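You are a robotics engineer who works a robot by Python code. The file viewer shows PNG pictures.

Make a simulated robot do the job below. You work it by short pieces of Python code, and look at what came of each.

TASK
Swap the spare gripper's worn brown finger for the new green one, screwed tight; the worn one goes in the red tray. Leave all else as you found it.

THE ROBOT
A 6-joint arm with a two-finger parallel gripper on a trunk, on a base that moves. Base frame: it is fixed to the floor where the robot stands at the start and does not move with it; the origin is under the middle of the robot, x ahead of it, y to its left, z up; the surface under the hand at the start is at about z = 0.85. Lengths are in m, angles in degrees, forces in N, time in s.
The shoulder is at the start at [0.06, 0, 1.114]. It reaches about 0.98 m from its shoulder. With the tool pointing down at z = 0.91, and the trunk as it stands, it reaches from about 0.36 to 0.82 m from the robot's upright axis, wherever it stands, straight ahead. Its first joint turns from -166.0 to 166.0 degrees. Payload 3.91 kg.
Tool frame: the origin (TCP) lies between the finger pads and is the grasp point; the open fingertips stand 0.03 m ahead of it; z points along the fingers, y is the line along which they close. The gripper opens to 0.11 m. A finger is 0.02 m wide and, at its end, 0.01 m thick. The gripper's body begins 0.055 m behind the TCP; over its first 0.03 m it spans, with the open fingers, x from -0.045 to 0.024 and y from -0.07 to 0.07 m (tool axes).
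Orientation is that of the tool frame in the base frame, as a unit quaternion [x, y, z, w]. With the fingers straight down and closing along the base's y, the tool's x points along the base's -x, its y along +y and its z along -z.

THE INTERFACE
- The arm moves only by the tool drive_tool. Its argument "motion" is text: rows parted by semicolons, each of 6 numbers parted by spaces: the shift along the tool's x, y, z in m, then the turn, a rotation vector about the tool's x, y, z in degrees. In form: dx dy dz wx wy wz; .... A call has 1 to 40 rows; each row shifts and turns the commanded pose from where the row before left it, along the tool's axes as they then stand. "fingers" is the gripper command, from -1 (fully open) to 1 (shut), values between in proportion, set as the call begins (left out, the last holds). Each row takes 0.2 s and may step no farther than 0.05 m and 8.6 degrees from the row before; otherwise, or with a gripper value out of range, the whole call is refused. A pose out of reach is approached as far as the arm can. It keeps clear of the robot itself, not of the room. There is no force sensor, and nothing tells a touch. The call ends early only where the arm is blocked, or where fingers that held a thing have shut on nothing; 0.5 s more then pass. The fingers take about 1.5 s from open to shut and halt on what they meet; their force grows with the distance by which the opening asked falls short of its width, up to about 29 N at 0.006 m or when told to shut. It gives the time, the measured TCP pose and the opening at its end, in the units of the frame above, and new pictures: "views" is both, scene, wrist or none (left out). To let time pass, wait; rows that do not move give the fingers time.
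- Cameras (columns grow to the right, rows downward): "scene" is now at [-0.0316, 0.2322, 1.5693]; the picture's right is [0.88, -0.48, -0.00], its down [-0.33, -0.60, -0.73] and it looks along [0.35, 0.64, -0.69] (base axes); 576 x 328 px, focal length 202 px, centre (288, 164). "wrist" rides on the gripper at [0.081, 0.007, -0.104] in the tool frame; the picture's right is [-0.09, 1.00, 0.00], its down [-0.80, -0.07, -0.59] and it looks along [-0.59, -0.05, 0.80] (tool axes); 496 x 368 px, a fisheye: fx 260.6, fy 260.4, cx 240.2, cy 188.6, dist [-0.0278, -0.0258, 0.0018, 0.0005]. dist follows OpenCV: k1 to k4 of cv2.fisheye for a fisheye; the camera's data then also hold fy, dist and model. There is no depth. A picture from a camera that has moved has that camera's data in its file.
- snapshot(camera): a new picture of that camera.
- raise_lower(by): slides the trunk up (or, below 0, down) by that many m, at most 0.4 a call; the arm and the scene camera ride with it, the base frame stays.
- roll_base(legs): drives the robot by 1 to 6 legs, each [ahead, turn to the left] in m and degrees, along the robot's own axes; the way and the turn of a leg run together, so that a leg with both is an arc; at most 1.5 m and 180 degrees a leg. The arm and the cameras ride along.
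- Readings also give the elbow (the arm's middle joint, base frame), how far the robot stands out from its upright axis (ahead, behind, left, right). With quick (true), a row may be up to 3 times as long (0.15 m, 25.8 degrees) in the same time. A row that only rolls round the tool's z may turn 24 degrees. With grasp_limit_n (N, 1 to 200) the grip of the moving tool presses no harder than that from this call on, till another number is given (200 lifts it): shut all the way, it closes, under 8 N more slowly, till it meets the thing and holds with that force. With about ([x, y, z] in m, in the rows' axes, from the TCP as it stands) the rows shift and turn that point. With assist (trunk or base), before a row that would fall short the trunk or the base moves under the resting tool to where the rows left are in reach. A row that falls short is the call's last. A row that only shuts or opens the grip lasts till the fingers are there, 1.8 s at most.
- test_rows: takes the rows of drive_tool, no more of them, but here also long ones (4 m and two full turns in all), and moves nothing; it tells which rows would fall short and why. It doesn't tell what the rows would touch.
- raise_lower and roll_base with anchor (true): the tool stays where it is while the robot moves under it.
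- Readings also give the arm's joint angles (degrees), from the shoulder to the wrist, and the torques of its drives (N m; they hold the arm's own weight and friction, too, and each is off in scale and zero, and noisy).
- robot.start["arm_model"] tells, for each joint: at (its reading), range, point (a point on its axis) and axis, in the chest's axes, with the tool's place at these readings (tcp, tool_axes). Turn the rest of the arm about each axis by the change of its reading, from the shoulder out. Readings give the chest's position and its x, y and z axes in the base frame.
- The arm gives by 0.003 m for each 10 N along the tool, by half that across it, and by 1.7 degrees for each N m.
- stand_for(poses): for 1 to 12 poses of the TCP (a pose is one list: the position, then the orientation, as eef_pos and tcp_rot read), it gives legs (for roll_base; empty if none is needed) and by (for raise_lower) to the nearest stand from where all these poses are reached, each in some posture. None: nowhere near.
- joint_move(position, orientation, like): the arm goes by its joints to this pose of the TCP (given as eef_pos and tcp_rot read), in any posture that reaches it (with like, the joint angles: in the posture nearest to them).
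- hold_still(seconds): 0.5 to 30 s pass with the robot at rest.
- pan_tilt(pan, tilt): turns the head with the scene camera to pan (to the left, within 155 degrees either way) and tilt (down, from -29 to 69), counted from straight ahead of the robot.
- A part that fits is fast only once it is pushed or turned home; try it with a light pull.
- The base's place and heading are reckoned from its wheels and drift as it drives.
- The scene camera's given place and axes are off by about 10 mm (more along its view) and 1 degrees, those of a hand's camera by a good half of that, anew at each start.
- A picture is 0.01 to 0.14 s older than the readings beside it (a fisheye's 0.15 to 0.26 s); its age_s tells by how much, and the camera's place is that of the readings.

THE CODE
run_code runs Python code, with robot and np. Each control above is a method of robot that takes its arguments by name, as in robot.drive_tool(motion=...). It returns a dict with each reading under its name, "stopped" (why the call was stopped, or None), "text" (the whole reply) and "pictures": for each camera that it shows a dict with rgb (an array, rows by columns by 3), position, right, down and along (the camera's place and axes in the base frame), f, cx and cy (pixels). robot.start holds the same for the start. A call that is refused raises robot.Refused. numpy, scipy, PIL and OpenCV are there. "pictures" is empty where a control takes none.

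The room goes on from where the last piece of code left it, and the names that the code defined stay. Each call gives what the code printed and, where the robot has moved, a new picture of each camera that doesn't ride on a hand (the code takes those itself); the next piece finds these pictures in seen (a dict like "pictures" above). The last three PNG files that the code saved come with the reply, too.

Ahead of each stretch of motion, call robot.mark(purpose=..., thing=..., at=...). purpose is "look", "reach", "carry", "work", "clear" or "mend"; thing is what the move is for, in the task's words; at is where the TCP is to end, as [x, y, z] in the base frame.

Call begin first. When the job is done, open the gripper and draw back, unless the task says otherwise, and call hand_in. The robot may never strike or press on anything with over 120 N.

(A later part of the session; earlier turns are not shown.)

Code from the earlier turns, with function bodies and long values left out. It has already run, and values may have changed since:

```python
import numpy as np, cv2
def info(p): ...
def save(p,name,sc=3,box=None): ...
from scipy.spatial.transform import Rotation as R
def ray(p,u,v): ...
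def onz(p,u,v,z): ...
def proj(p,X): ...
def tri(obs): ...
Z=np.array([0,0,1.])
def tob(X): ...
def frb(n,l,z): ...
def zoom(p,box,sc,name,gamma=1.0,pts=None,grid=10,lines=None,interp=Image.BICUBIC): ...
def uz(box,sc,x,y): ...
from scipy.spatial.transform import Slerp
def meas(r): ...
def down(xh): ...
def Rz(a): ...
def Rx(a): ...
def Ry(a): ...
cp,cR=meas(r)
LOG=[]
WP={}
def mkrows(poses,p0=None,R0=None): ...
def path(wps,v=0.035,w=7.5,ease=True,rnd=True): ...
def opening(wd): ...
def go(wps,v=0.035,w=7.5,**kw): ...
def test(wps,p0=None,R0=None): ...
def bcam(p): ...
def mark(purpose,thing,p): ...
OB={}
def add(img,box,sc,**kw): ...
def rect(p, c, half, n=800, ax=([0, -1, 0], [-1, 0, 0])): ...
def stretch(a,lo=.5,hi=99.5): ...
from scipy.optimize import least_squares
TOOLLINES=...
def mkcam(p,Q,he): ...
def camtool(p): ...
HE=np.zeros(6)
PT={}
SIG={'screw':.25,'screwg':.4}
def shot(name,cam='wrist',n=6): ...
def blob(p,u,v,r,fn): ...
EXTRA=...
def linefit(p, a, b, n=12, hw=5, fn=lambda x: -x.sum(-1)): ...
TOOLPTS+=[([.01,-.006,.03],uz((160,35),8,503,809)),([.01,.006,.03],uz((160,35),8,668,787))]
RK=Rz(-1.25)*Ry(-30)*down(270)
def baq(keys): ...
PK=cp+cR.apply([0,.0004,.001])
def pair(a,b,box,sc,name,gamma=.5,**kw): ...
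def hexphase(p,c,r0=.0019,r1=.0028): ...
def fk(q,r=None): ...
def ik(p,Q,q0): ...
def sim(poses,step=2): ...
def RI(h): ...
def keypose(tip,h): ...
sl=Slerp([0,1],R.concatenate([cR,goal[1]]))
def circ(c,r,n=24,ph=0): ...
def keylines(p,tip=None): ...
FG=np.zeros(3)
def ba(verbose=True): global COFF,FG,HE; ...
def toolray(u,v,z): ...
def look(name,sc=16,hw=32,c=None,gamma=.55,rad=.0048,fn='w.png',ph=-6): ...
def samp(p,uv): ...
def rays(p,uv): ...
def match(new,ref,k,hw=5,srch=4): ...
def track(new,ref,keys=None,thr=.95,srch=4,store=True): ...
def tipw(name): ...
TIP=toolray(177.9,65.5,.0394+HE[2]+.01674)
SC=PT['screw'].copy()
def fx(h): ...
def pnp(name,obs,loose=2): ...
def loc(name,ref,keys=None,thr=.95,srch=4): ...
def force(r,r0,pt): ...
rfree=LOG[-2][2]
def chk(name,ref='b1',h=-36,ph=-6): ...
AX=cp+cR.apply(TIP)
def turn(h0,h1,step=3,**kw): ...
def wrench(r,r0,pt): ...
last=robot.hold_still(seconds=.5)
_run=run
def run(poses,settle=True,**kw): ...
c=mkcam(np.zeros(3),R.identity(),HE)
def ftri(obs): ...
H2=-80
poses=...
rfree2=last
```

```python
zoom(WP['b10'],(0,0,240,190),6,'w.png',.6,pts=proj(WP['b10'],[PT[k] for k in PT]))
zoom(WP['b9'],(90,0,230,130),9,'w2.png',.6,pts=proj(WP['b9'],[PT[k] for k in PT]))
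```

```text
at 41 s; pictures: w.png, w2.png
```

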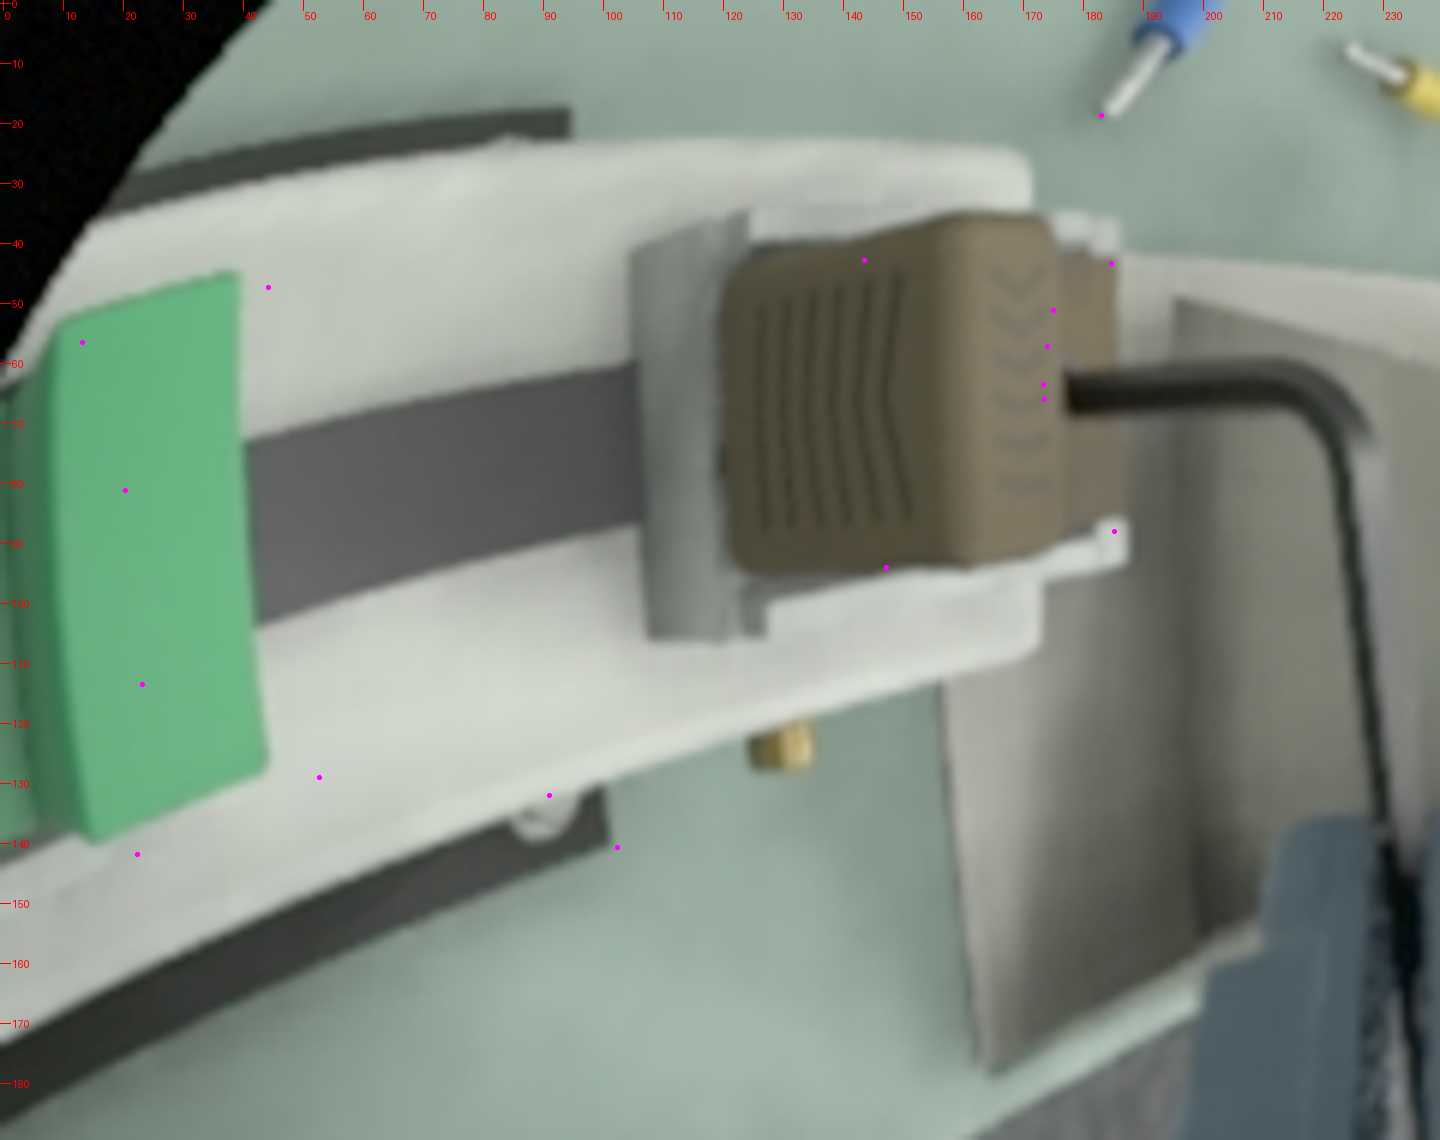

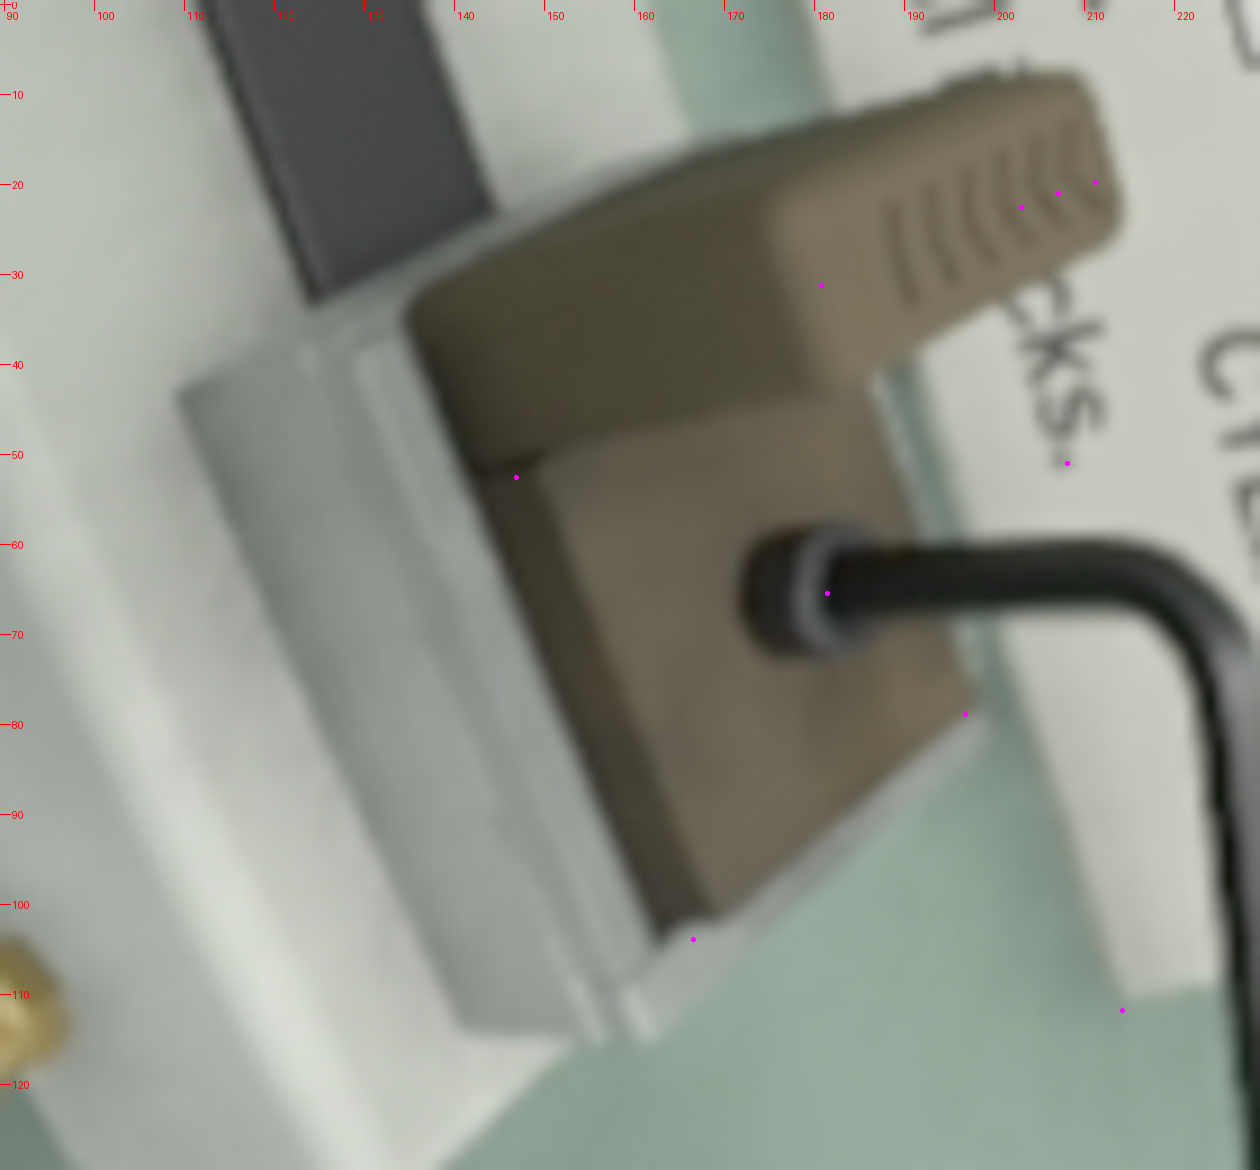

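```python
add('b10',(0,0),6,gtBI=(241,268),gtFI=(271,771),gtFO=(90,847),gtBO=(56,324),plF=(611,850),plBR=(571,105),pin=(1109,116),bfBO=(1120,256),cFI=(645,642),cBI=(628,253),p1b=(1173,293))
OB['ch1']['b10']=(169.3,48.6);OB['ch2']['b10']=(169.3,54.8);OB['ch3']['b10']=(169.3,60.7)
OB['ch6']={'b10':(169.8,80.3),'a2':uz((150,0),6,659,717),'b0':uz((91,14),8,402,323)}
add('b9',(90,0),9,ch6=(897,252),bfBO=(988,705),bfFI=(540,462),cFI=(174,396),dot=(1063,461),p2r=(1125,1001))
OB['screw']['b9']=(182.3,65.2);OB['screw']['b1']=(170.2,66.1)
for k in('ch1','ch2','ch3'):
    for i in('b0','b1','a1'): OB[k].pop(i,None)
for i in('b0','b1'): OB['bfFO'].pop(i,None);OB['p2r'].pop(i,None)
OB['slotF'].pop('b0',None)
add('b0',(0,0),6,cFI=(501,447));add('a1',(0,0),6,p1b=(786,225));OB['p1b']['a0']=(373/2.5-.5,292/2.5-.5)
track('b9','b1',['plF','pin','dopen','bx1','bx2'])
EXTRA.append(lambda P:np.array([P[k][2]-P['ch6'][2] for k in('ch1','ch2','ch3')])/.0003)
order=['a0','a1','a2','a3','a4','a5','a6'];LAG={}
def setlag(i,p0,Q0,fr): LAG[i]=np.r_[(np.array(p0)-WP[i]['cp'])*fr,(Q0*WP[i]['cR'].inv()).as_rotvec()*fr]
setlag('a1',WP['a0']['cp'],WP['a0']['cR'],.062);setlag('a2',WP['a1']['cp'],WP['a1']['cR'],.062);setlag('a3',[0.542,0.62,1.03],down(270),.1)
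setlag('a4',WP['a3']['cp'],WP['a3']['cR'],.096);setlag('a5',WP['a4']['cp'],WP['a4']['cR'],.096);setlag('a6',WP['a5']['cp'],WP['a5']['cR'],.096)
setlag('b0',[.51,.63,1.10],sl(.62),.046);setlag('b1',WP['b0']['cp'],WP['b0']['cR'],.13)
def ba(verbose=True):
    global HE,COFF,FG
    ims=sorted({i for o in OB.values() if len(o)>1 for i in o});ks=[k for k,o in OB.items() if len(o)>1]
    ct={i:camtool(WP[i]) for i in ims};m=7
    X0=[PT[k] if k in PT else tri([(WP[i],*uv) for i,uv in OB[k].items()])[0] for k in ks]
    x0=np.r_[HE,np.zeros(6),FG,np.zeros(m*len(ims)),np.ravel(X0)];n0=15
    def un(x):
        he=x[:6];d=x[n0:n0+m*len(ims)].reshape(-1,m);T={};TP={}
        for j,i in enumerate(ims):
            T[i]=(WP[i]['cp']+d[j,:3],R.from_rotvec(d[j,3:6])*WP[i]['cR']);lg=LAG.get(i,np.zeros(6))*d[j,6]*100
            TP[i]=(T[i][0]+lg[:3],R.from_rotvec(lg[3:])*T[i][1])
        return he,x[6:12],d,T,TP,dict(zip(ks,x[n0+m*len(ims):].reshape(-1,3)))
    KK={i:[k for k in ks if i in OB[k]] for i in ims}
    def f(x):
        he,off,d,T,TP,P=un(x);fg=x[12:15];o=[he[:3]/.007,he[3:]/.01,off[:3]/.001,off[3:]/.002]
        c=mkcam(np.zeros(3),R.identity(),he)
        for X,uv in TOOLPTS:o.append((proj(c,X+np.sign(X)*fg)[0]-uv)/.6)
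        for xy,uv in TOOLLINES:
            a,b=ray(c,*uv);nn=np.cross(b,[0,0,1]);nn/=np.linalg.norm(nn);o.append([(np.r_[xy+np.sign(xy)*fg[:2],0]-a)@nn/.0004])
        o.append(fg/[.001,.0006,.004])
        for j,i in enumerate(ims):
            p,Q=T[i];c=mkcam(*TP[i],he);w=WP[i];k_=w.get('loose',1)
            o+=[(d[j,:3]-off[:3])/.0005/k_,(d[j,3:6]-off[3:])/.003/k_,(p-w['mp'])/.0008,(p-ct[i][0])/.0007,(Q*w['mR'].inv()).as_rotvec()/.002,(Q*ct[i][1].inv()).as_rotvec()/.0012,[(d[j,6]*100-.15)/.25]]
            kk=KK[i]
            o.append(((proj(c,[P[k] for k in kk])-[OB[k][i] for k in kk])/np.array([[SIG.get(k,.5)] for k in kk])).ravel())
        for g in EXTRA:o.append(np.atleast_1d(g(P)))
        return np.concatenate(o)
    s_=least_squares(f,x0,x_scale=.001,loss='soft_l1',f_scale=2,ftol=1e-5)
    he,off,d,T,TP,P=un(s_.x);HE=he.copy();COFF=off.copy();FG=s_.x[12:15].copy();PT.update(P)
    sd=np.sqrt(np.diag(np.linalg.inv(s_.jac.T@s_.jac)))
    for i in ims: WP[i].update(mkcam(*TP[i],he));WP[i]['T']=TP[i]
    print('he',he[:3]*1e3,np.degrees(he[3:]),'sd',sd[:3]*1e3,np.degrees(sd[3:6]),'cost',s_.cost,len(s_.fun),'fg',FG*1e3,sd[12:15]*1e3)
    for j,i in enumerate(ims):print(i,'lag %.2f'%(d[j,6]*100),'-cmd',np.round(d[j,:3]*1e3,2),np.round(np.degrees(d[j,3:6]),2),'-cam',np.round((T[i][0]-ct[i][0])*1e3,2),np.round((T[i][1]*ct[i][1].inv()).as_rotvec(degrees=True),2),'-eef',np.round((T[i][0]-WP[i]['mp'])*1e3,2))
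    for j,k in enumerate(ks):print(k,P[k],np.round(sd[n0+m*len(ims)+3*j:][:3]*1e3,1),{i:tuple(np.round(proj(WP[i],P[k])[0]-uv,1).tolist()) for i,uv in OB[k].items()})
WP['b9']['loose']=4
ba()
p,Q=WP['a6']['T'];print(Q.inv().apply([PT[k]-p for k in('ktip','kend','spot')]))
```

```text
plF [-0.1 -0.3] 0.998 | pin [ 0.2 -0.4] 0.985 | dopen [ 0.1 -0.2] 0.988 | bx1 [ 0.1 -0.3] 0.989 | bx2 [ 0.2 -0.3] 0.984 | 
he [ -3.7786   1.5944 -15.665 ] [-0.801  -0.1768  0.2635] sd [0.2494 0.2622 0.4904] [0.0677 0.0682 0.0797] cost 150.81938165557193 604 fg [-0.2068  0.8643 -1.0474] [0.1584 0.1652 0.6219]
a0 lag 0.15 -cmd [-0.26 -0.27  0.24] [ 0.   -0.01  0.04] -cam [-0.37 -0.26 -0.35] [-0.01  0.01 -0.03] -eef [-0.26 -0.27  0.24]
a1 lag -0.01 -cmd [ 0.9  -0.67  0.47] [ 0.05  0.13 -0.2 ] -cam [-0.49 -0.44 -0.19] [ 0.03 -0.04  0.07] -eef [0.74 1.04 0.67]
a2 lag -0.02 -cmd [-0.2  -0.47 -0.25] [ 0.    0.01 -0.07] -cam [-0.07 -0.36  0.43] [-0.01  0.03  0.01] -eef [-0.17  0.8  -1.25]
a3 lag 0.16 -cmd [-0.41 -0.36 -0.24] [-0.14 -0.21  0.23] -cam [ 0.06  0.03 -0.02] [0.01 0.04 0.01] -eef [ 0.72 -0.38  0.76]
a4 lag 0.31 -cmd [-0.21  0.47 -0.23] [0.04 0.08 0.05] -cam [-0.09 -0.31  1.28] [ 0.02 -0.04 -0.05] -eef [-0.24 -1.28 -0.23]
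a5 lag 0.17 -cmd [-0.5  -0.48 -0.57] [-0.02  0.16 -0.02] -cam [-0.92  0.14  0.42] [-0.02 -0.01 -0.01] -eef [ 0.11 -0.23 -0.36]
a6 lag 0.10 -cmd [ 0.14 -0.47  0.  ] [ 0.1  -0.16  0.21] -cam [ 0.22 -0.11 -0.02] [-0.02  0.04  0.01] -eef [ 0.16 -0.13  0.33]
b0 lag 0.04 -cmd [-0.47  0.04 -0.44] [ 0.23 -0.11 -0.11] -cam [-0.11  0.88  0.29] [-0.    0.04  0.06] -eef [-0.23  0.62  0.06]
b1 lag 0.33 -cmd [-0.23 -0.21  0.01] [ 0.21 -0.17 -0.16] -cam [ 0.16  0.07 -0.25] [-0.02 -0.01 -0.02] -eef [0.8  0.28 0.53]
b10 lag 0.15 -cmd [-1.27 -1.03 -0.04] [0.12 0.05 0.1 ] -cam [-0.73 -1.67 -0.84] [-0.02 -0.02  0.02] -eef [ 0.47  0.12 -1.02]
b9 lag 0.15 -cmd [-0.8  -0.47  1.32] [ 0.21 -0.36 -0.21] -cam [ 0.22  0.6  -0.6 ] [-0.    0.02 -0.03] -eef [0.8  1.12 0.14]
screw [0.5368 0.4992 0.9921] [0.3 0.3 0.5] {'a0': (-0.2, -0.0), 'a1': (0.0, -0.1), 'a2': (0.0, -0.1), 'b0': (0.1, -0.1), 'b9': (0.1, -0.2), 'b1': (-0.2, 0.1)}
screwg [0.5388 0.6234 0.9922] [0.6 0.7 1. ] {'a0': (0.0, 0.1), 'a1': (0.0, -0.1)}
plF [0.4667 0.4829 0.8578] [0.4 0.5 1.1] {'a0': (-0.0, -0.0), 'a1': (0.1, -0.1), 'a2': (0.2, 0.3), 'b0': (-0.2, 0.4), 'b1': (-0.1, 0.0), 'b10': (0.4, -0.8), 'b9': (0.2, -0.2)}
plL [0.4691 0.6419 0.8578] [0.5 0.5 1.1] {'a0': (0.5, 0.4), 'a1': (0.3, -0.1), 'a2': (-0.1, -0.4), 'a3': (0.1, -0.1)}
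boltR [0.4817 0.4974 0.8621] [0.5 0.6 2.7] {'a0': (-0.0, 0.1), 'a1': (-0.0, 0.0), 'b0': (-0.0, 0.0)}
boltL [0.4838 0.6273 0.8606] [0.9 1.6 4.6] {'a0': (-0.0, -0.0), 'a1': (-0.0, 0.0)}
gtBO [0.5542 0.6053 1.0134] [0.4 0.4 0.7] {'a0': (-0.3, -0.2), 'a1': (-0.1, 0.0), 'b10': (-0.1, 0.0)}
gtBI [0.5542 0.5919 1.0135] [0.4 0.4 0.7] {'a0': (0.9, -0.1), 'a1': (-0.6, -0.6), 'b10': (-0.1, -0.0)}
gtFO [0.5228 0.6056 1.0133] [0.3 0.4 0.7] {'a0': (0.4, 0.0), 'a1': (0.8, 0.3), 'b10': (0.3, -0.2)}
gtFI [0.5227 0.5922 1.0133] [0.3 0.4 0.7] {'a0': (1.7, 0.1), 'a1': (0.5, -0.2), 'b10': (0.2, -0.3)}
gfFO [0.5225 0.6417 0.9864] [0.4 0.5 0.6] {'a0': (0.2, 0.0), 'a1': (0.6, 0.5), 'a3': (-0.1, -0.5)}
gfBO [0.5553 0.6416 0.9865] [0.4 0.4 0.6] {'a0': (-0.2, 0.3), 'a1': (-0.3, 0.2), 'a3': (0.3, 0.0)}
bfFO [0.5205 0.4814 0.9866] [0.4 0.4 0.6] {'a0': (-0.4, 0.0), 'a1': (-1.6, 0.4), 'a2': (0.5, 0.3)}
bfBO [0.5526 0.4809 0.9869] [0.4 0.3 0.6] {'a0': (-0.3, -0.1), 'a1': (-0.0, -0.2), 'a2': (-0.2, 0.3), 'b0': (0.1, 0.1), 'b10': (-0.2, -0.3), 'b9': (-0.8, 0.4)}
bfFI [0.5211 0.5174 0.9866] [0.3 0.3 0.6] {'a0': (-0.4, 0.3), 'a1': (0.3, 0.5), 'a2': (0.5, -0.5), 'b0': (-0.2, -0.8), 'b1': (0.4, -1.1), 'b9': (-0.6, 0.7)}
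slotF [0.5293 0.5903 0.9666] [0.4 0.7 1.2] {'a0': (-0.1, -0.2), 'a1': (0.0, 0.2), 'a2': (-0.0, -0.0)}
slotB [0.547  0.5912 0.9646] [0.5 0.8 1.3] {'a0': (0.2, 0.1), 'a1': (-0.2, 0.3), 'a2': (0.2, -0.2)}
bfBI [0.5534 0.5173 0.9865] [0.4 0.4 0.6] {'a1': (-0.8, -0.3), 'a2': (0.2, 0.3)}
plBR [0.606  0.4811 0.8579] [0.8 0.7 2. ] {'a2': (0.1, -0.0), 'b10': (-0.0, -0.2)}
plBL [0.6086 0.64   0.8578] [0.6 0.6 1.1] {'a2': (0.1, -0.2), 'a3': (-0.1, 0.2)}
p2 [0.7138 0.7546 0.8571] [1.9 0.6 2. ] {'a3': (0.2, -0.2), 'a4': (-0.3, -0.5), 'a5': (0.1, 0.4)}
ktip [0.661  0.755  0.8644] [1.1 0.5 1.4] {'a3': (-0.9, 0.1), 'a4': (-0.3, -0.0), 'a0': (-0.1, -0.3), 'a5': (0.0, -0.1), 'a6': (0.6, 0.1)}
kend [0.6277 0.8488 0.8642] [0.9 1.1 1.4] {'a3': (-0.1, -0.2), 'a4': (-0.0, 0.3), 'a5': (0.1, -0.1)}
r1BR [0.67   0.7481 0.8621] [1.1 0.4 1.3] {'a3': (0.1, 0.6), 'a4': (-0.1, 0.1), 'a0': (0.5, -0.5), 'a5': (-0.2, -0.3), 'a6': (-0.1, -0.1)}
r1BL [0.6706 0.7702 0.8621] [1.1 0.5 1.3] {'a3': (0.2, 0.1), 'a4': (-0.1, 0.2), 'a0': (-0.2, -0.3), 'a5': (0.1, -0.2), 'a6': (-0.2, 0.1)}
r1FR [0.6104 0.7488 0.862 ] [0.7 0.4 1.3] {'a3': (0.0, 1.3), 'a4': (-0.1, 0.4), 'a5': (0.2, 0.1), 'a6': (-0.3, 0.1)}
r1FL [0.6108 0.771  0.8622] [0.7 0.5 1.3] {'a3': (0.0, -0.3), 'a4': (-0.2, -0.2), 'a5': (0.2, -0.3), 'a6': (-0.1, -0.1)}
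r2BR [0.6712 0.828  0.8621] [1.2 0.9 1.3] {'a3': (-0.0, 0.3), 'a4': (-0.1, 0.3), 'a5': (0.2, -0.4)}
r2BL [0.6715 0.8506 0.8621] [1.2 1.1 1.3] {'a3': (0.3, -0.1), 'a4': (-0.3, 0.1)}
r2FR [0.6114 0.8284 0.8621] [0.9 0.9 1.3] {'a3': (-0.3, 0.0), 'a4': (0.3, -0.0)}
r2FL [0.6116 0.8509 0.8621] [0.9 1.1 1.3] {'a3': (-0.2, -0.1), 'a4': (0.1, 0.0)}
d2 [0.7702 0.7117 0.9489] [1.5 0.5 1. ] {'a3': (-0.0, -0.0), 'a4': (0.0, -0.1), 'a5': (-0.0, 0.1)}
r1FLb [0.6108 0.7706 0.8527] [0.7 0.5 1.5] {'a5': (0.0, 0.5), 'a4': (0.3, -0.0), 'a6': (-0.2, 0.2)}
r1FRb [0.6105 0.7496 0.8528] [0.7 0.4 1.5] {'a5': (-0.0, -0.3), 'a4': (0.2, -0.1), 'a6': (0.1, -0.5)}
spot [0.6261 0.8002 0.8681] [1.4 1.2 2.3] {'a5': (-0.0, 0.3), 'a4': (0.3, -0.1), 'a3': (-0.1, -0.5), 'a6': (-0.1, 0.0)}
p2r [0.7128 0.3332 0.8538] [3.1 2.4 3.5] {'a1': (-0.0, -0.1), 'b9': (0.0, -0.1)}
pin [0.6073 0.3367 0.8572] [1.  1.4 1.9] {'b0': (-0.0, 0.2), 'a1': (0.1, -0.4), 'a0': (0.5, 0.1), 'b1': (0.3, 0.2), 'b10': (-0.4, -0.4), 'b9': (0.2, 0.0)}
pinb [0.6571 0.2942 0.8604] [1.9 2.3 2.7] {'b0': (0.0, 0.1), 'a1': (0.2, 0.9), 'a0': (-0.4, -0.5), 'b1': (0.0, 0.1)}
dot [0.7213 0.4386 0.8703] [2.4 1.2 2.4] {'b0': (-0.2, -0.2), 'a1': (-0.0, -0.3), 'b1': (-0.1, -0.1), 'b9': (0.3, 0.1)}
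ch1 [0.5449 0.5246 1.0139] [0.3 0.3 0.5] {'a2': (-0.2, -0.0), 'b10': (-0.1, 0.3)}
ch2 [0.5416 0.5247 1.0139] [0.3 0.3 0.5] {'a2': (-0.2, -0.0), 'b10': (-0.1, 0.3)}
ch3 [0.5383 0.5248 1.0139] [0.3 0.3 0.5] {'a2': (-0.4, 0.0), 'b10': (-0.0, 0.7)}
dopen [0.7678 0.3757 0.9483] [2.9 1.7 1.8] {'b0': (0.1, -0.3), 'a1': (0.0, -0.2), 'b1': (0.2, 0.0), 'b9': (-0.2, -0.0)}
bx1 [0.7427 0.3586 0.9085] [2.7 1.9 2.2] {'b0': (-0.0, -0.2), 'a1': (0.0, -0.0), 'b1': (0.1, 0.1), 'b9': (-0.1, -0.0)}
bx2 [0.7762 0.3581 0.9642] [3.  1.9 1.8] {'b0': (-0.0, -0.1), 'a1': (0.0, 0.1), 'b1': (0.2, 0.2), 'b9': (-0.2, -0.0)}
p1t [0.5309 0.3907 1.1157] [0.7 1.  0.7] {'b0': (0.3, -0.4), 'a0': (-0.2, -0.8)}
cFI [0.5158 0.5314 0.9612] [0.4 0.4 0.8] {'b10': (0.2, -0.4), 'b9': (0.1, -0.3), 'b0': (-0.5, 0.5)}
p1b [0.5483 0.4139 0.9392] [0.8 0.9 1.4] {'b10': (-0.5, 4.1), 'a1': (-0.3, 0.3), 'a0': (-0.8, 6.3)}
ch6 [0.5282 0.5249 1.0139] [0.3 0.3 0.5] {'b10': (0.1, 0.3), 'a2': (-0.3, 0.0), 'b0': (-0.1, 0.4), 'b9': (0.3, -0.2)}
[[ 0.056  -0.0293  0.0407]
 [-0.0371  0.0012  0.0235]
 [ 0.0114 -0.0003  0.0197]]
at 41 s; pictures: none, as the robot has not moved
```

```python
OB['p1b'].pop('b10');PT.pop('p1b')
baq(['b9','b10','screw','ch6','bfFI','bfBI'])
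SC=PT['screw'].copy()
p,Q=WP['b9']['T'];print('socket top in tool, seated',Q.inv().apply(SC-p),TIP)
for n,h in(('b1',-36),('b9',-14),('b10',-80)):
    F,X_=fx(h);d=(tipw(n)-SC)*1e3;print(n,np.round([d@F,d@X_,d[2]],2))
for n in('b1','b9','b10'): print(linefit(WP[n],(200,64.2),(210,63.5),3,7)[:,1])
```

```text
he [ -3.814    1.5444 -15.7735] [-0.8247 -0.1595  0.2673] sd [0.2489 0.2621 0.4898] [0.0676 0.068  0.0797] cost 113.97268765636287 602 fg [-0.2079  0.8653 -1.1108] [0.1584 0.165  0.6214]
b10 lag 0.15 -cmd [-1.2  -1.    0.03] [0.11 0.04 0.11] -cam [-0.65 -1.64 -0.77] [-0.03 -0.03  0.03] -eef [ 0.54  0.15 -0.95]
b9 lag 0.15 -cmd [-0.82 -0.47  1.31] [ 0.21 -0.35 -0.22] -cam [ 0.2   0.59 -0.61] [-0.    0.02 -0.03] -eef [0.78 1.12 0.14]
screw [0.5369 0.4992 0.9921] [0.3 0.3 0.5] {'a0': (-0.3, 0.0), 'a1': (-0.0, -0.1), 'a2': (0.1, -0.1), 'b0': (0.0, -0.1), 'b9': (0.1, -0.2), 'b1': (-0.2, 0.0)}
bfFI [0.5211 0.5174 0.9866] [0.3 0.3 0.6] {'a0': (-0.5, 0.3), 'a1': (0.3, 0.5), 'a2': (0.5, -0.5), 'b0': (-0.2, -0.8), 'b1': (0.4, -1.1), 'b9': (-0.6, 0.7)}
bfBI [0.5534 0.5173 0.9865] [0.4 0.4 0.6] {'a1': (-0.8, -0.2), 'a2': (0.2, 0.3)}
ch6 [0.5283 0.5249 1.0139] [0.3 0.3 0.5] {'b10': (0.0, 0.4), 'a2': (-0.3, 0.0), 'b0': (-0.1, 0.4), 'b9': (0.4, -0.3)}
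socket top in tool, seated [ 0.0564 -0.026   0.0382] [ 0.0565 -0.0292  0.0401]
b1 [ 0.32 -0.01  6.55]
b9 [ 0.    0.1  -3.68]
b10 [ 0.12 -0.87  3.59]
[64.2873 64.1119 63.6746]
[63.589  63.5009 63.4127]
[64.1127 64.0246 63.8491]
at 41 s; pictures: none, as the robot has not moved
```

```python
F,X_=fx(-80)
A2=AX+X_*.0009
run([keypose(A2+Z*z,H2) for z in(.007,.0055,.004,.0025,.001,.0003)])
def chk(name,ref,h,keys,r0,srch=4):
    shot(name);loc(name,ref,keys,thr=.93,srch=srch);F,X_=fx(h);d=(tipw(name)-SC)*1e3;print('tip f,x,z',np.round([d@F,d@X_,d[2]],2))
    w_,_=wrench(last,r0,SC);print('force f,x,z,Mz',np.round([w_[:3]@F,w_[:3]@X_,w_[2],w_[3]],2))
K10=['gtBI','gtFI','gtFO','gtBO','plF','plBR','pin','cFI','ch6']
chk('b11','b10',-80,K10,rfree2)
pair('b10','b11',(150,30,270,180),7,'w2.png')
```

```text
t 42.4 at [0.4778 0.5104 1.0334] err mm [-1.17  0.48  1.08] deg [-0.02 -0.17  0.1 ] grip 0.0041 
  q [-32.2, 37.8, 0.0, 104.7, -43.5, 85.8, -118.8] tq [-1.85, -17.8, -0.51, -5.8, -0.64, 0.0, 0.01]
gtBI [-2.   0.2] 0.997 | gtFI [-2.7  0. ] 0.996 | gtFO [-2.3 -0.4] 0.976 | gtBO [-3.2  0.6] 0.951 | plF [-1.   0.3] 0.999 | plBR [-0.7 -0.2] 0.997 | pin [-0. -0.] 0.99 | cFI [-1.5  0.1] 0.998 | ch6 [-2.1 -0.9] 0.886 | 
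pnp -cmd [-0.95 -1.1   1.53] [-0.03 -0.18 -0.08] rms px 0.35 8
tip f,x,z [ 0.59  0.34 -3.36]
force f,x,z,Mz [ 1.62 -2.14  2.57  0.04]
at 42 s; pictures: scene, w2.png
```

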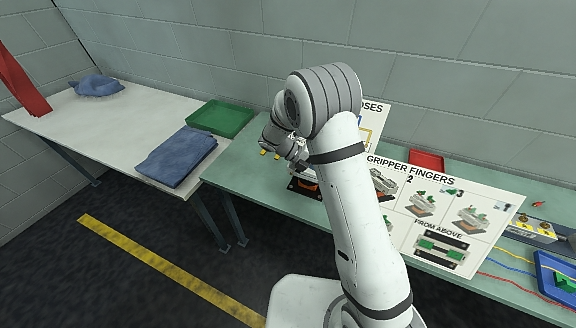

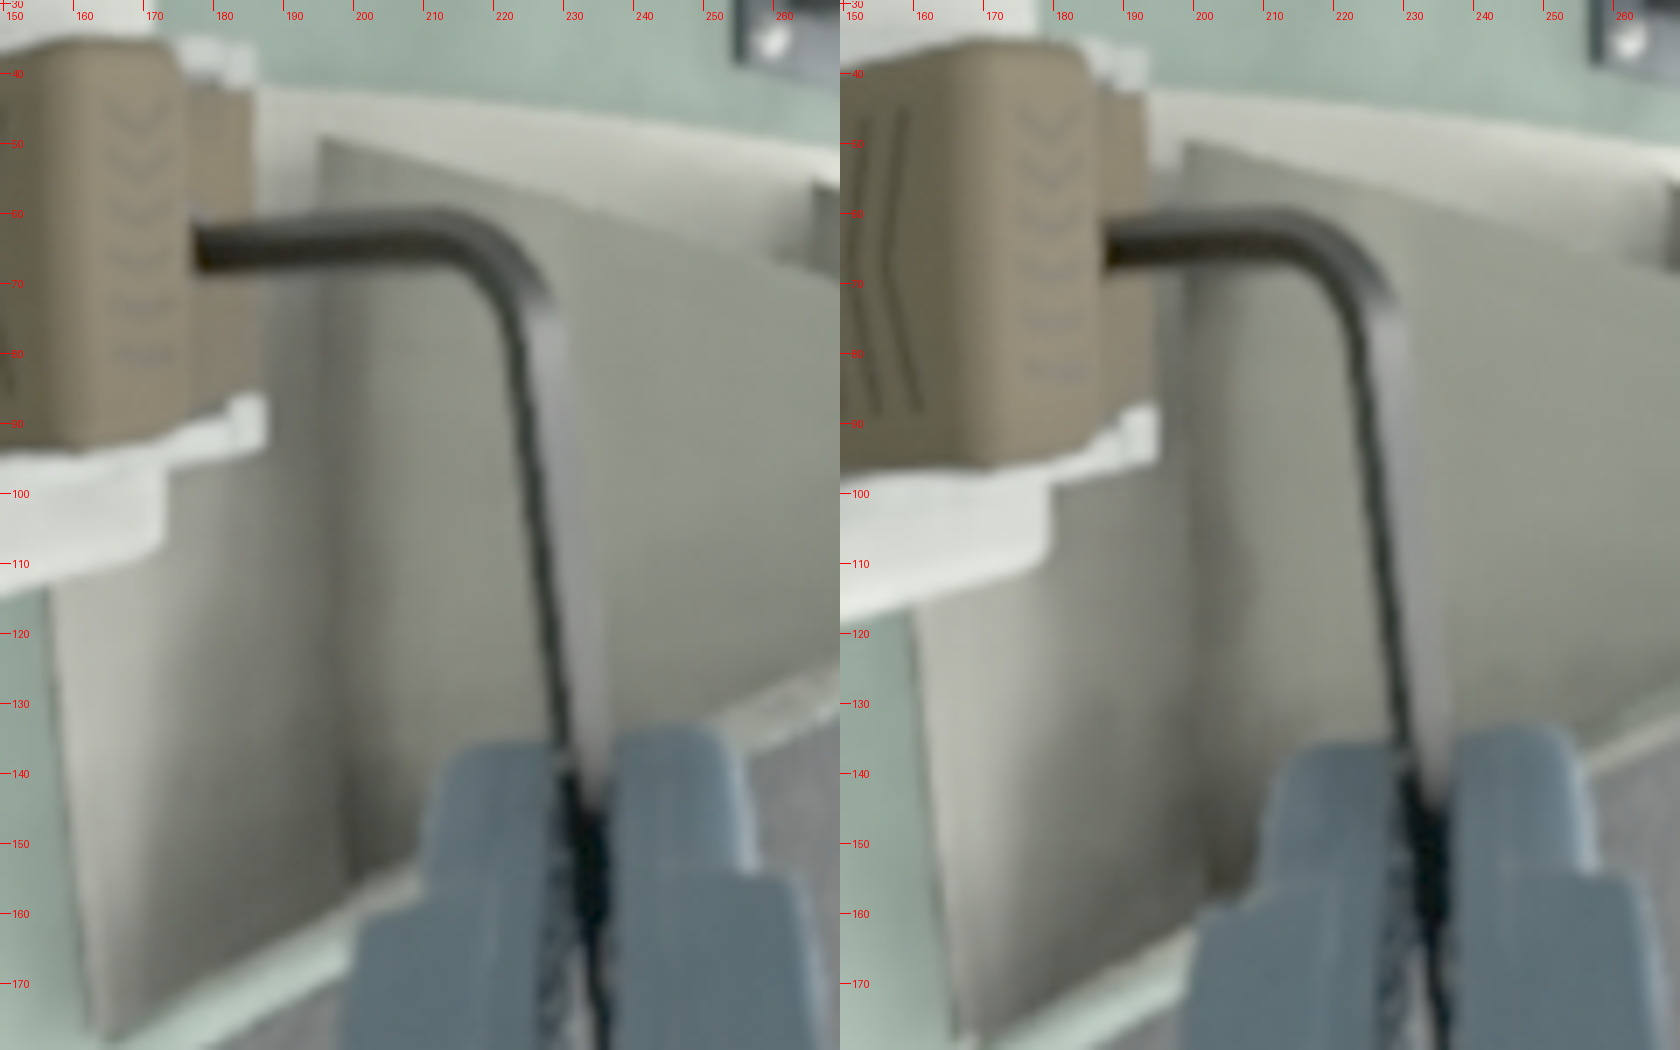

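```python
def axat(h): return AX+(A2-AX)*np.clip((-36-h)/44,0,1)*.8
run([keypose(axat(h),h) for h in(-77,-72,-67,-62,-57,-52,-47,-42,-38,-36)])
K1=['plF','pin','dopen','bx1','bx2','dot','bfFI']
chk('b12','b1',-36,K1,rfree)
pair('b11','b12',(150,30,270,180),7,'w2.png')
```

```text
t 44.7 at [0.4862 0.4646 1.0335] err mm [-1.53 -1.32  1.48] deg [ 0.41 -0.52 -0.02] grip 0.0041 
  q [-32.1, 24.2, 0.0, 133.4, -83.7, 60.1, -115.0] tq [-1.96, -11.62, -0.28, -3.24, 0.04, 0.35, -0.15]
plF [1.4 0.7] 0.998 | pin [ 0.  -3.7] 0.991 | dopen [-1.7 -5.3] 0.997 | bx1 [-1.5 -5. ] 0.991 | bx2 [-1.6 -5.7] 0.994 | bfFI [-2.   2.3] 0.966 | 
pnp -cmd [-1.42  0.09  0.8 ] [ 0.48 -0.55 -1.84] rms px 0.12 6
tip f,x,z [ 0.73 -0.23 -3.82]
force f,x,z,Mz [ 0.52  1.35  3.18 -0.13]
at 45 s; pictures: scene, w2.png
```

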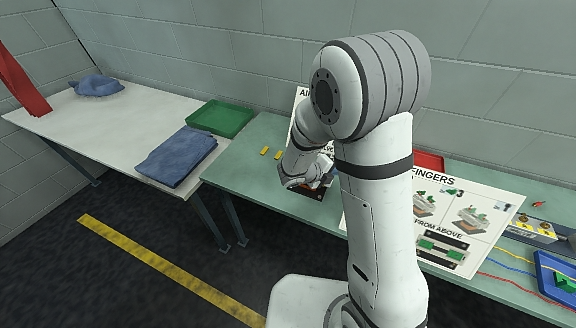

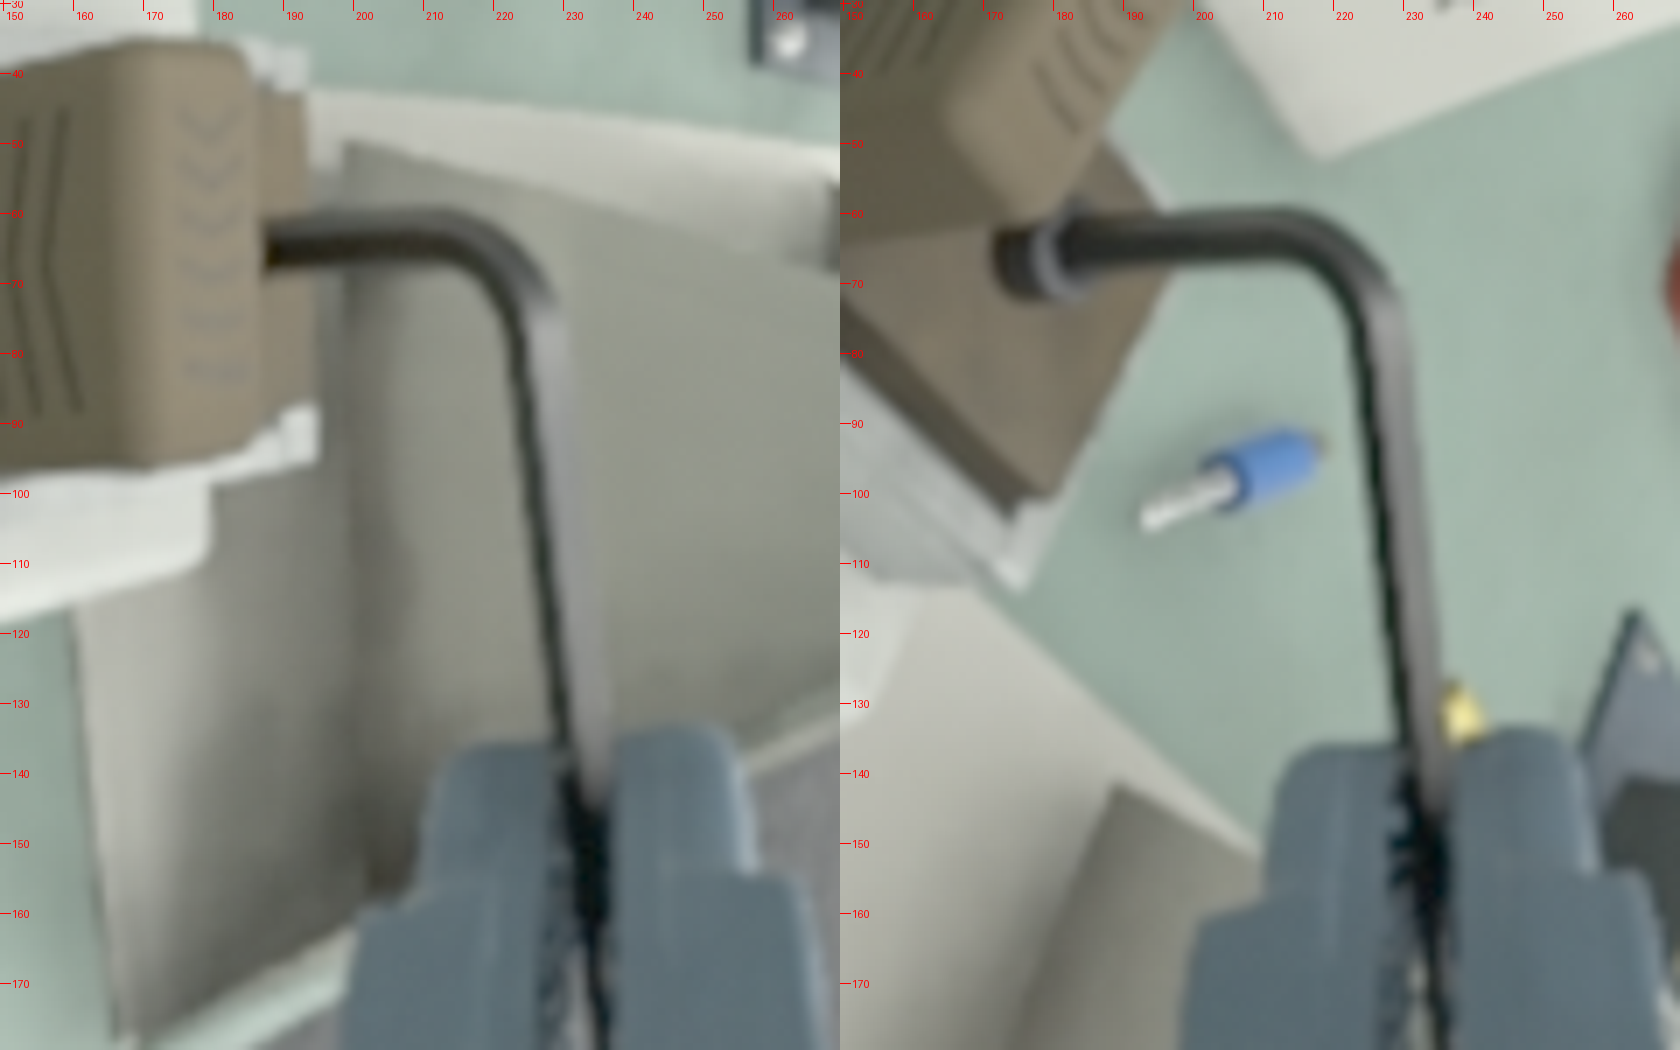

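```python
def run(poses,settle=2,**kw):
    poses=list(poses)
    return _run(poses+[poses[-1]]*int(settle),**kw)
run([keypose(AX,h) for h in(-32,-27,-22,-18,-16)]+[keypose(AX+Z*.003,-17),keypose(AX+Z*.009,-18)],settle=0)
mark('carry','hex key',PK)
g0=keypose(SC+[0,0,.04],-30)
sl=Slerp([0,1],R.concatenate([RK,g0[1]]))
go([g0,([.51,.63,1.10],sl(.62)),([.575,.79,1.03],sl(.17)),(PK+[-.004,0,.035],RK),(PK+[-.001,0,.008],RK)],v=.04,w=8.3)
shot('c0')
pair('a7','c0',(160,40,280,210),6,'w.png')
```

```text
t 46.4 at [0.4997 0.4521 1.0413] err mm [-0.96 -0.14  0.28] deg [ 0.18 -0.21  0.16] grip 0.0041 
  q [-26.1, 18.7, 0.0, 142.0, -108.8, 51.9, -111.0] tq [-1.61, -11.15, -0.31, -4.29, -0.38, 0.99, 0.16]
t 51.5 at [0.614  0.8125 0.8925] err mm [-1.29  0.28  0.73] deg [-0.23  0.08  0.03] grip 0.0041 
  q [-35.6, 60.0, 0.0, 70.4, -40.7, 37.5, -7.6] tq [-1.7, -26.33, -0.25, -7.55, -0.35, 0.01, 0.04]
at 52 s; pictures: scene, w.png
```

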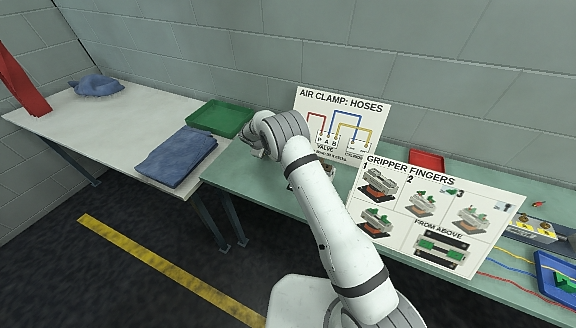

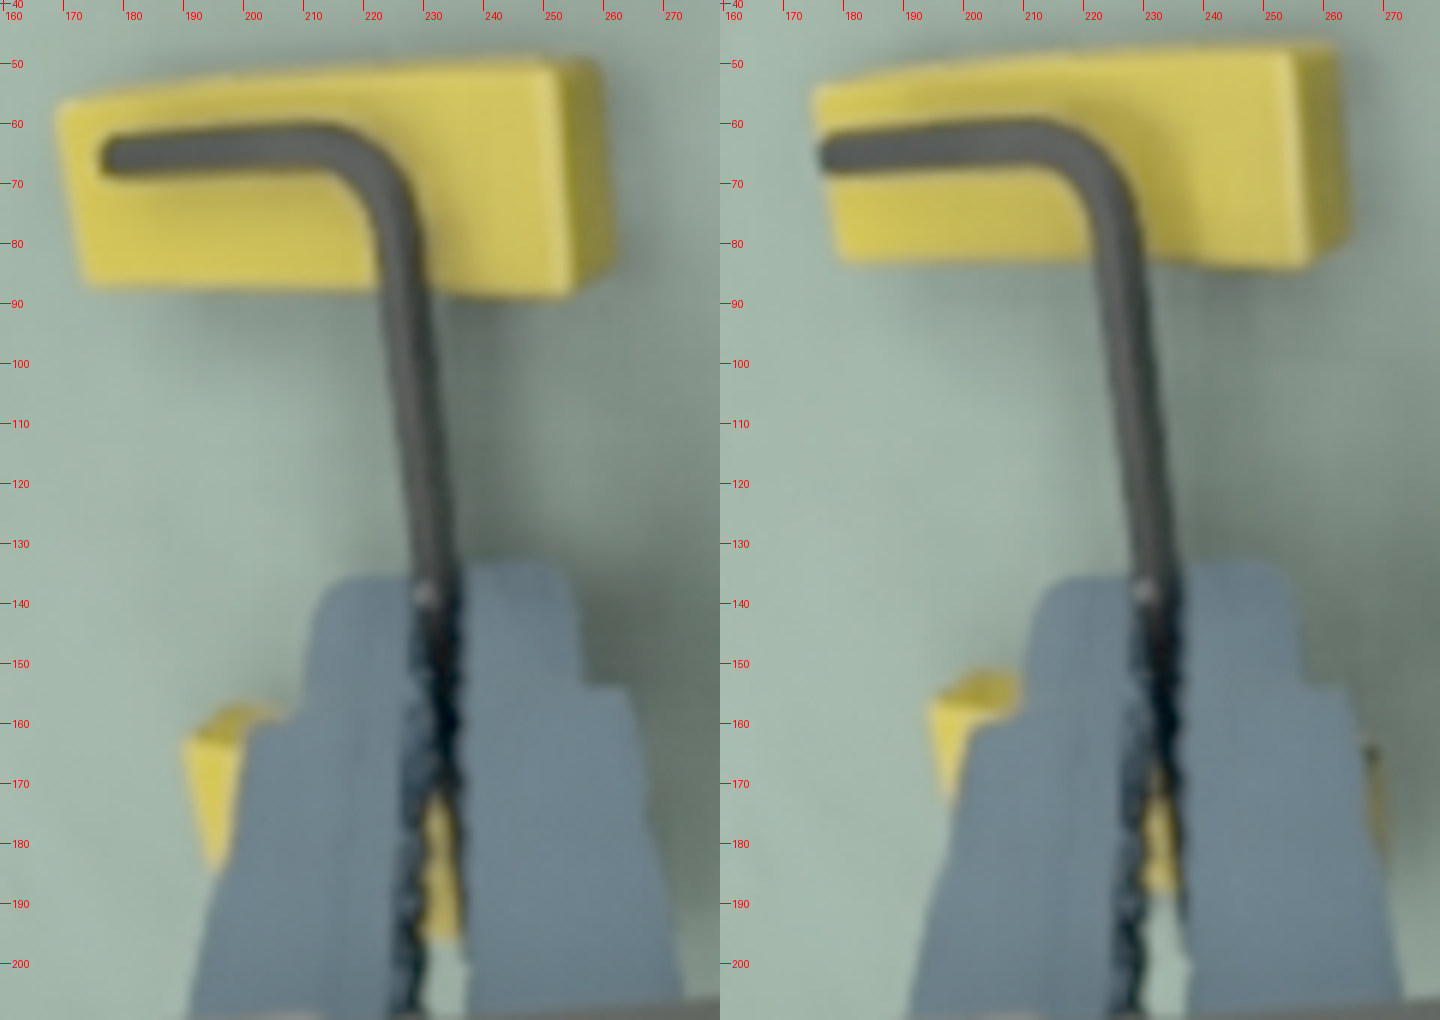

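```python
run([(PK+[-.0005,0,.004],RK),(PK+[0,0,.0015],RK),(PK+[0,0,.0005],RK)],settle=0)
mark('clear','hex key',PK-RK.apply([0,0,.03]))
run([(cp,cR)]*2,settle=0,fingers=opening(.0088))
run([(cp-RK.apply([0,0,d]),RK) for d in(.003,.01,.022,.03)])
shot('c1')
pair('a5','c1',(160,30,280,200),6,'w.png')
p=SC+[0,0,.029+.03]
mark('reach','screw of the worn brown finger',SC+[0,0,.026])
go([([.575,.79,1.03],Ry(-15)*down(270)),([.545,.68,1.085],down(270)),([.537,.56,1.075],down(270))],v=.042,fingers=opening(.02))
shot('c2');save(WP['c2'],'w2.png',2.5)
```

```text
t 52.3 at [0.6156 0.8118 0.8846] err mm [-0.75 -0.44  0.33] deg [-0.29 -0.09  0.12] grip 0.0041 
  q [-35.5, 60.7, 0.0, 70.3, -41.2, 37.0, -7.0] tq [-1.19, -24.66, -0.35, -6.72, -0.38, -0.1, 0.09]
t 53.1 at [0.6157 0.8119 0.8841] err mm [-0.62 -0.38 -0.17] deg [-0.13 -0.12  0.16] grip 0.0086 
  q [-35.5, 60.7, 0.0, 70.3, -41.3, 36.9, -7.0] tq [-1.78, -25.83, -0.39, -7.77, -0.34, 0.02, 0.02]
t 54.4 at [0.5998 0.8122 0.9104] err mm [-1.54 -0.42  0.15] deg [-0.13 -0.12  0.16] grip 0.0086 
  q [-36.5, 57.1, 0.0, 73.3, -40.9, 37.9, -6.6] tq [-1.37, -25.04, -0.33, -7.97, -0.29, 0.06, 0.01]
t 57.2 at [0.5365 0.5593 1.0753] err mm [-0.49 -0.71  0.3 ] deg [ 0.16 -0.03  0.22] grip 0.0203 
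  q [-15.4, 23.8, 0.0, 101.8, 0.0, 54.3, -59.3] tq [-2.09, -16.72, -0.37, -7.65, -0.1, 0.01, 0.15]
at 57 s; pictures: scene, w.png, w2.png
```

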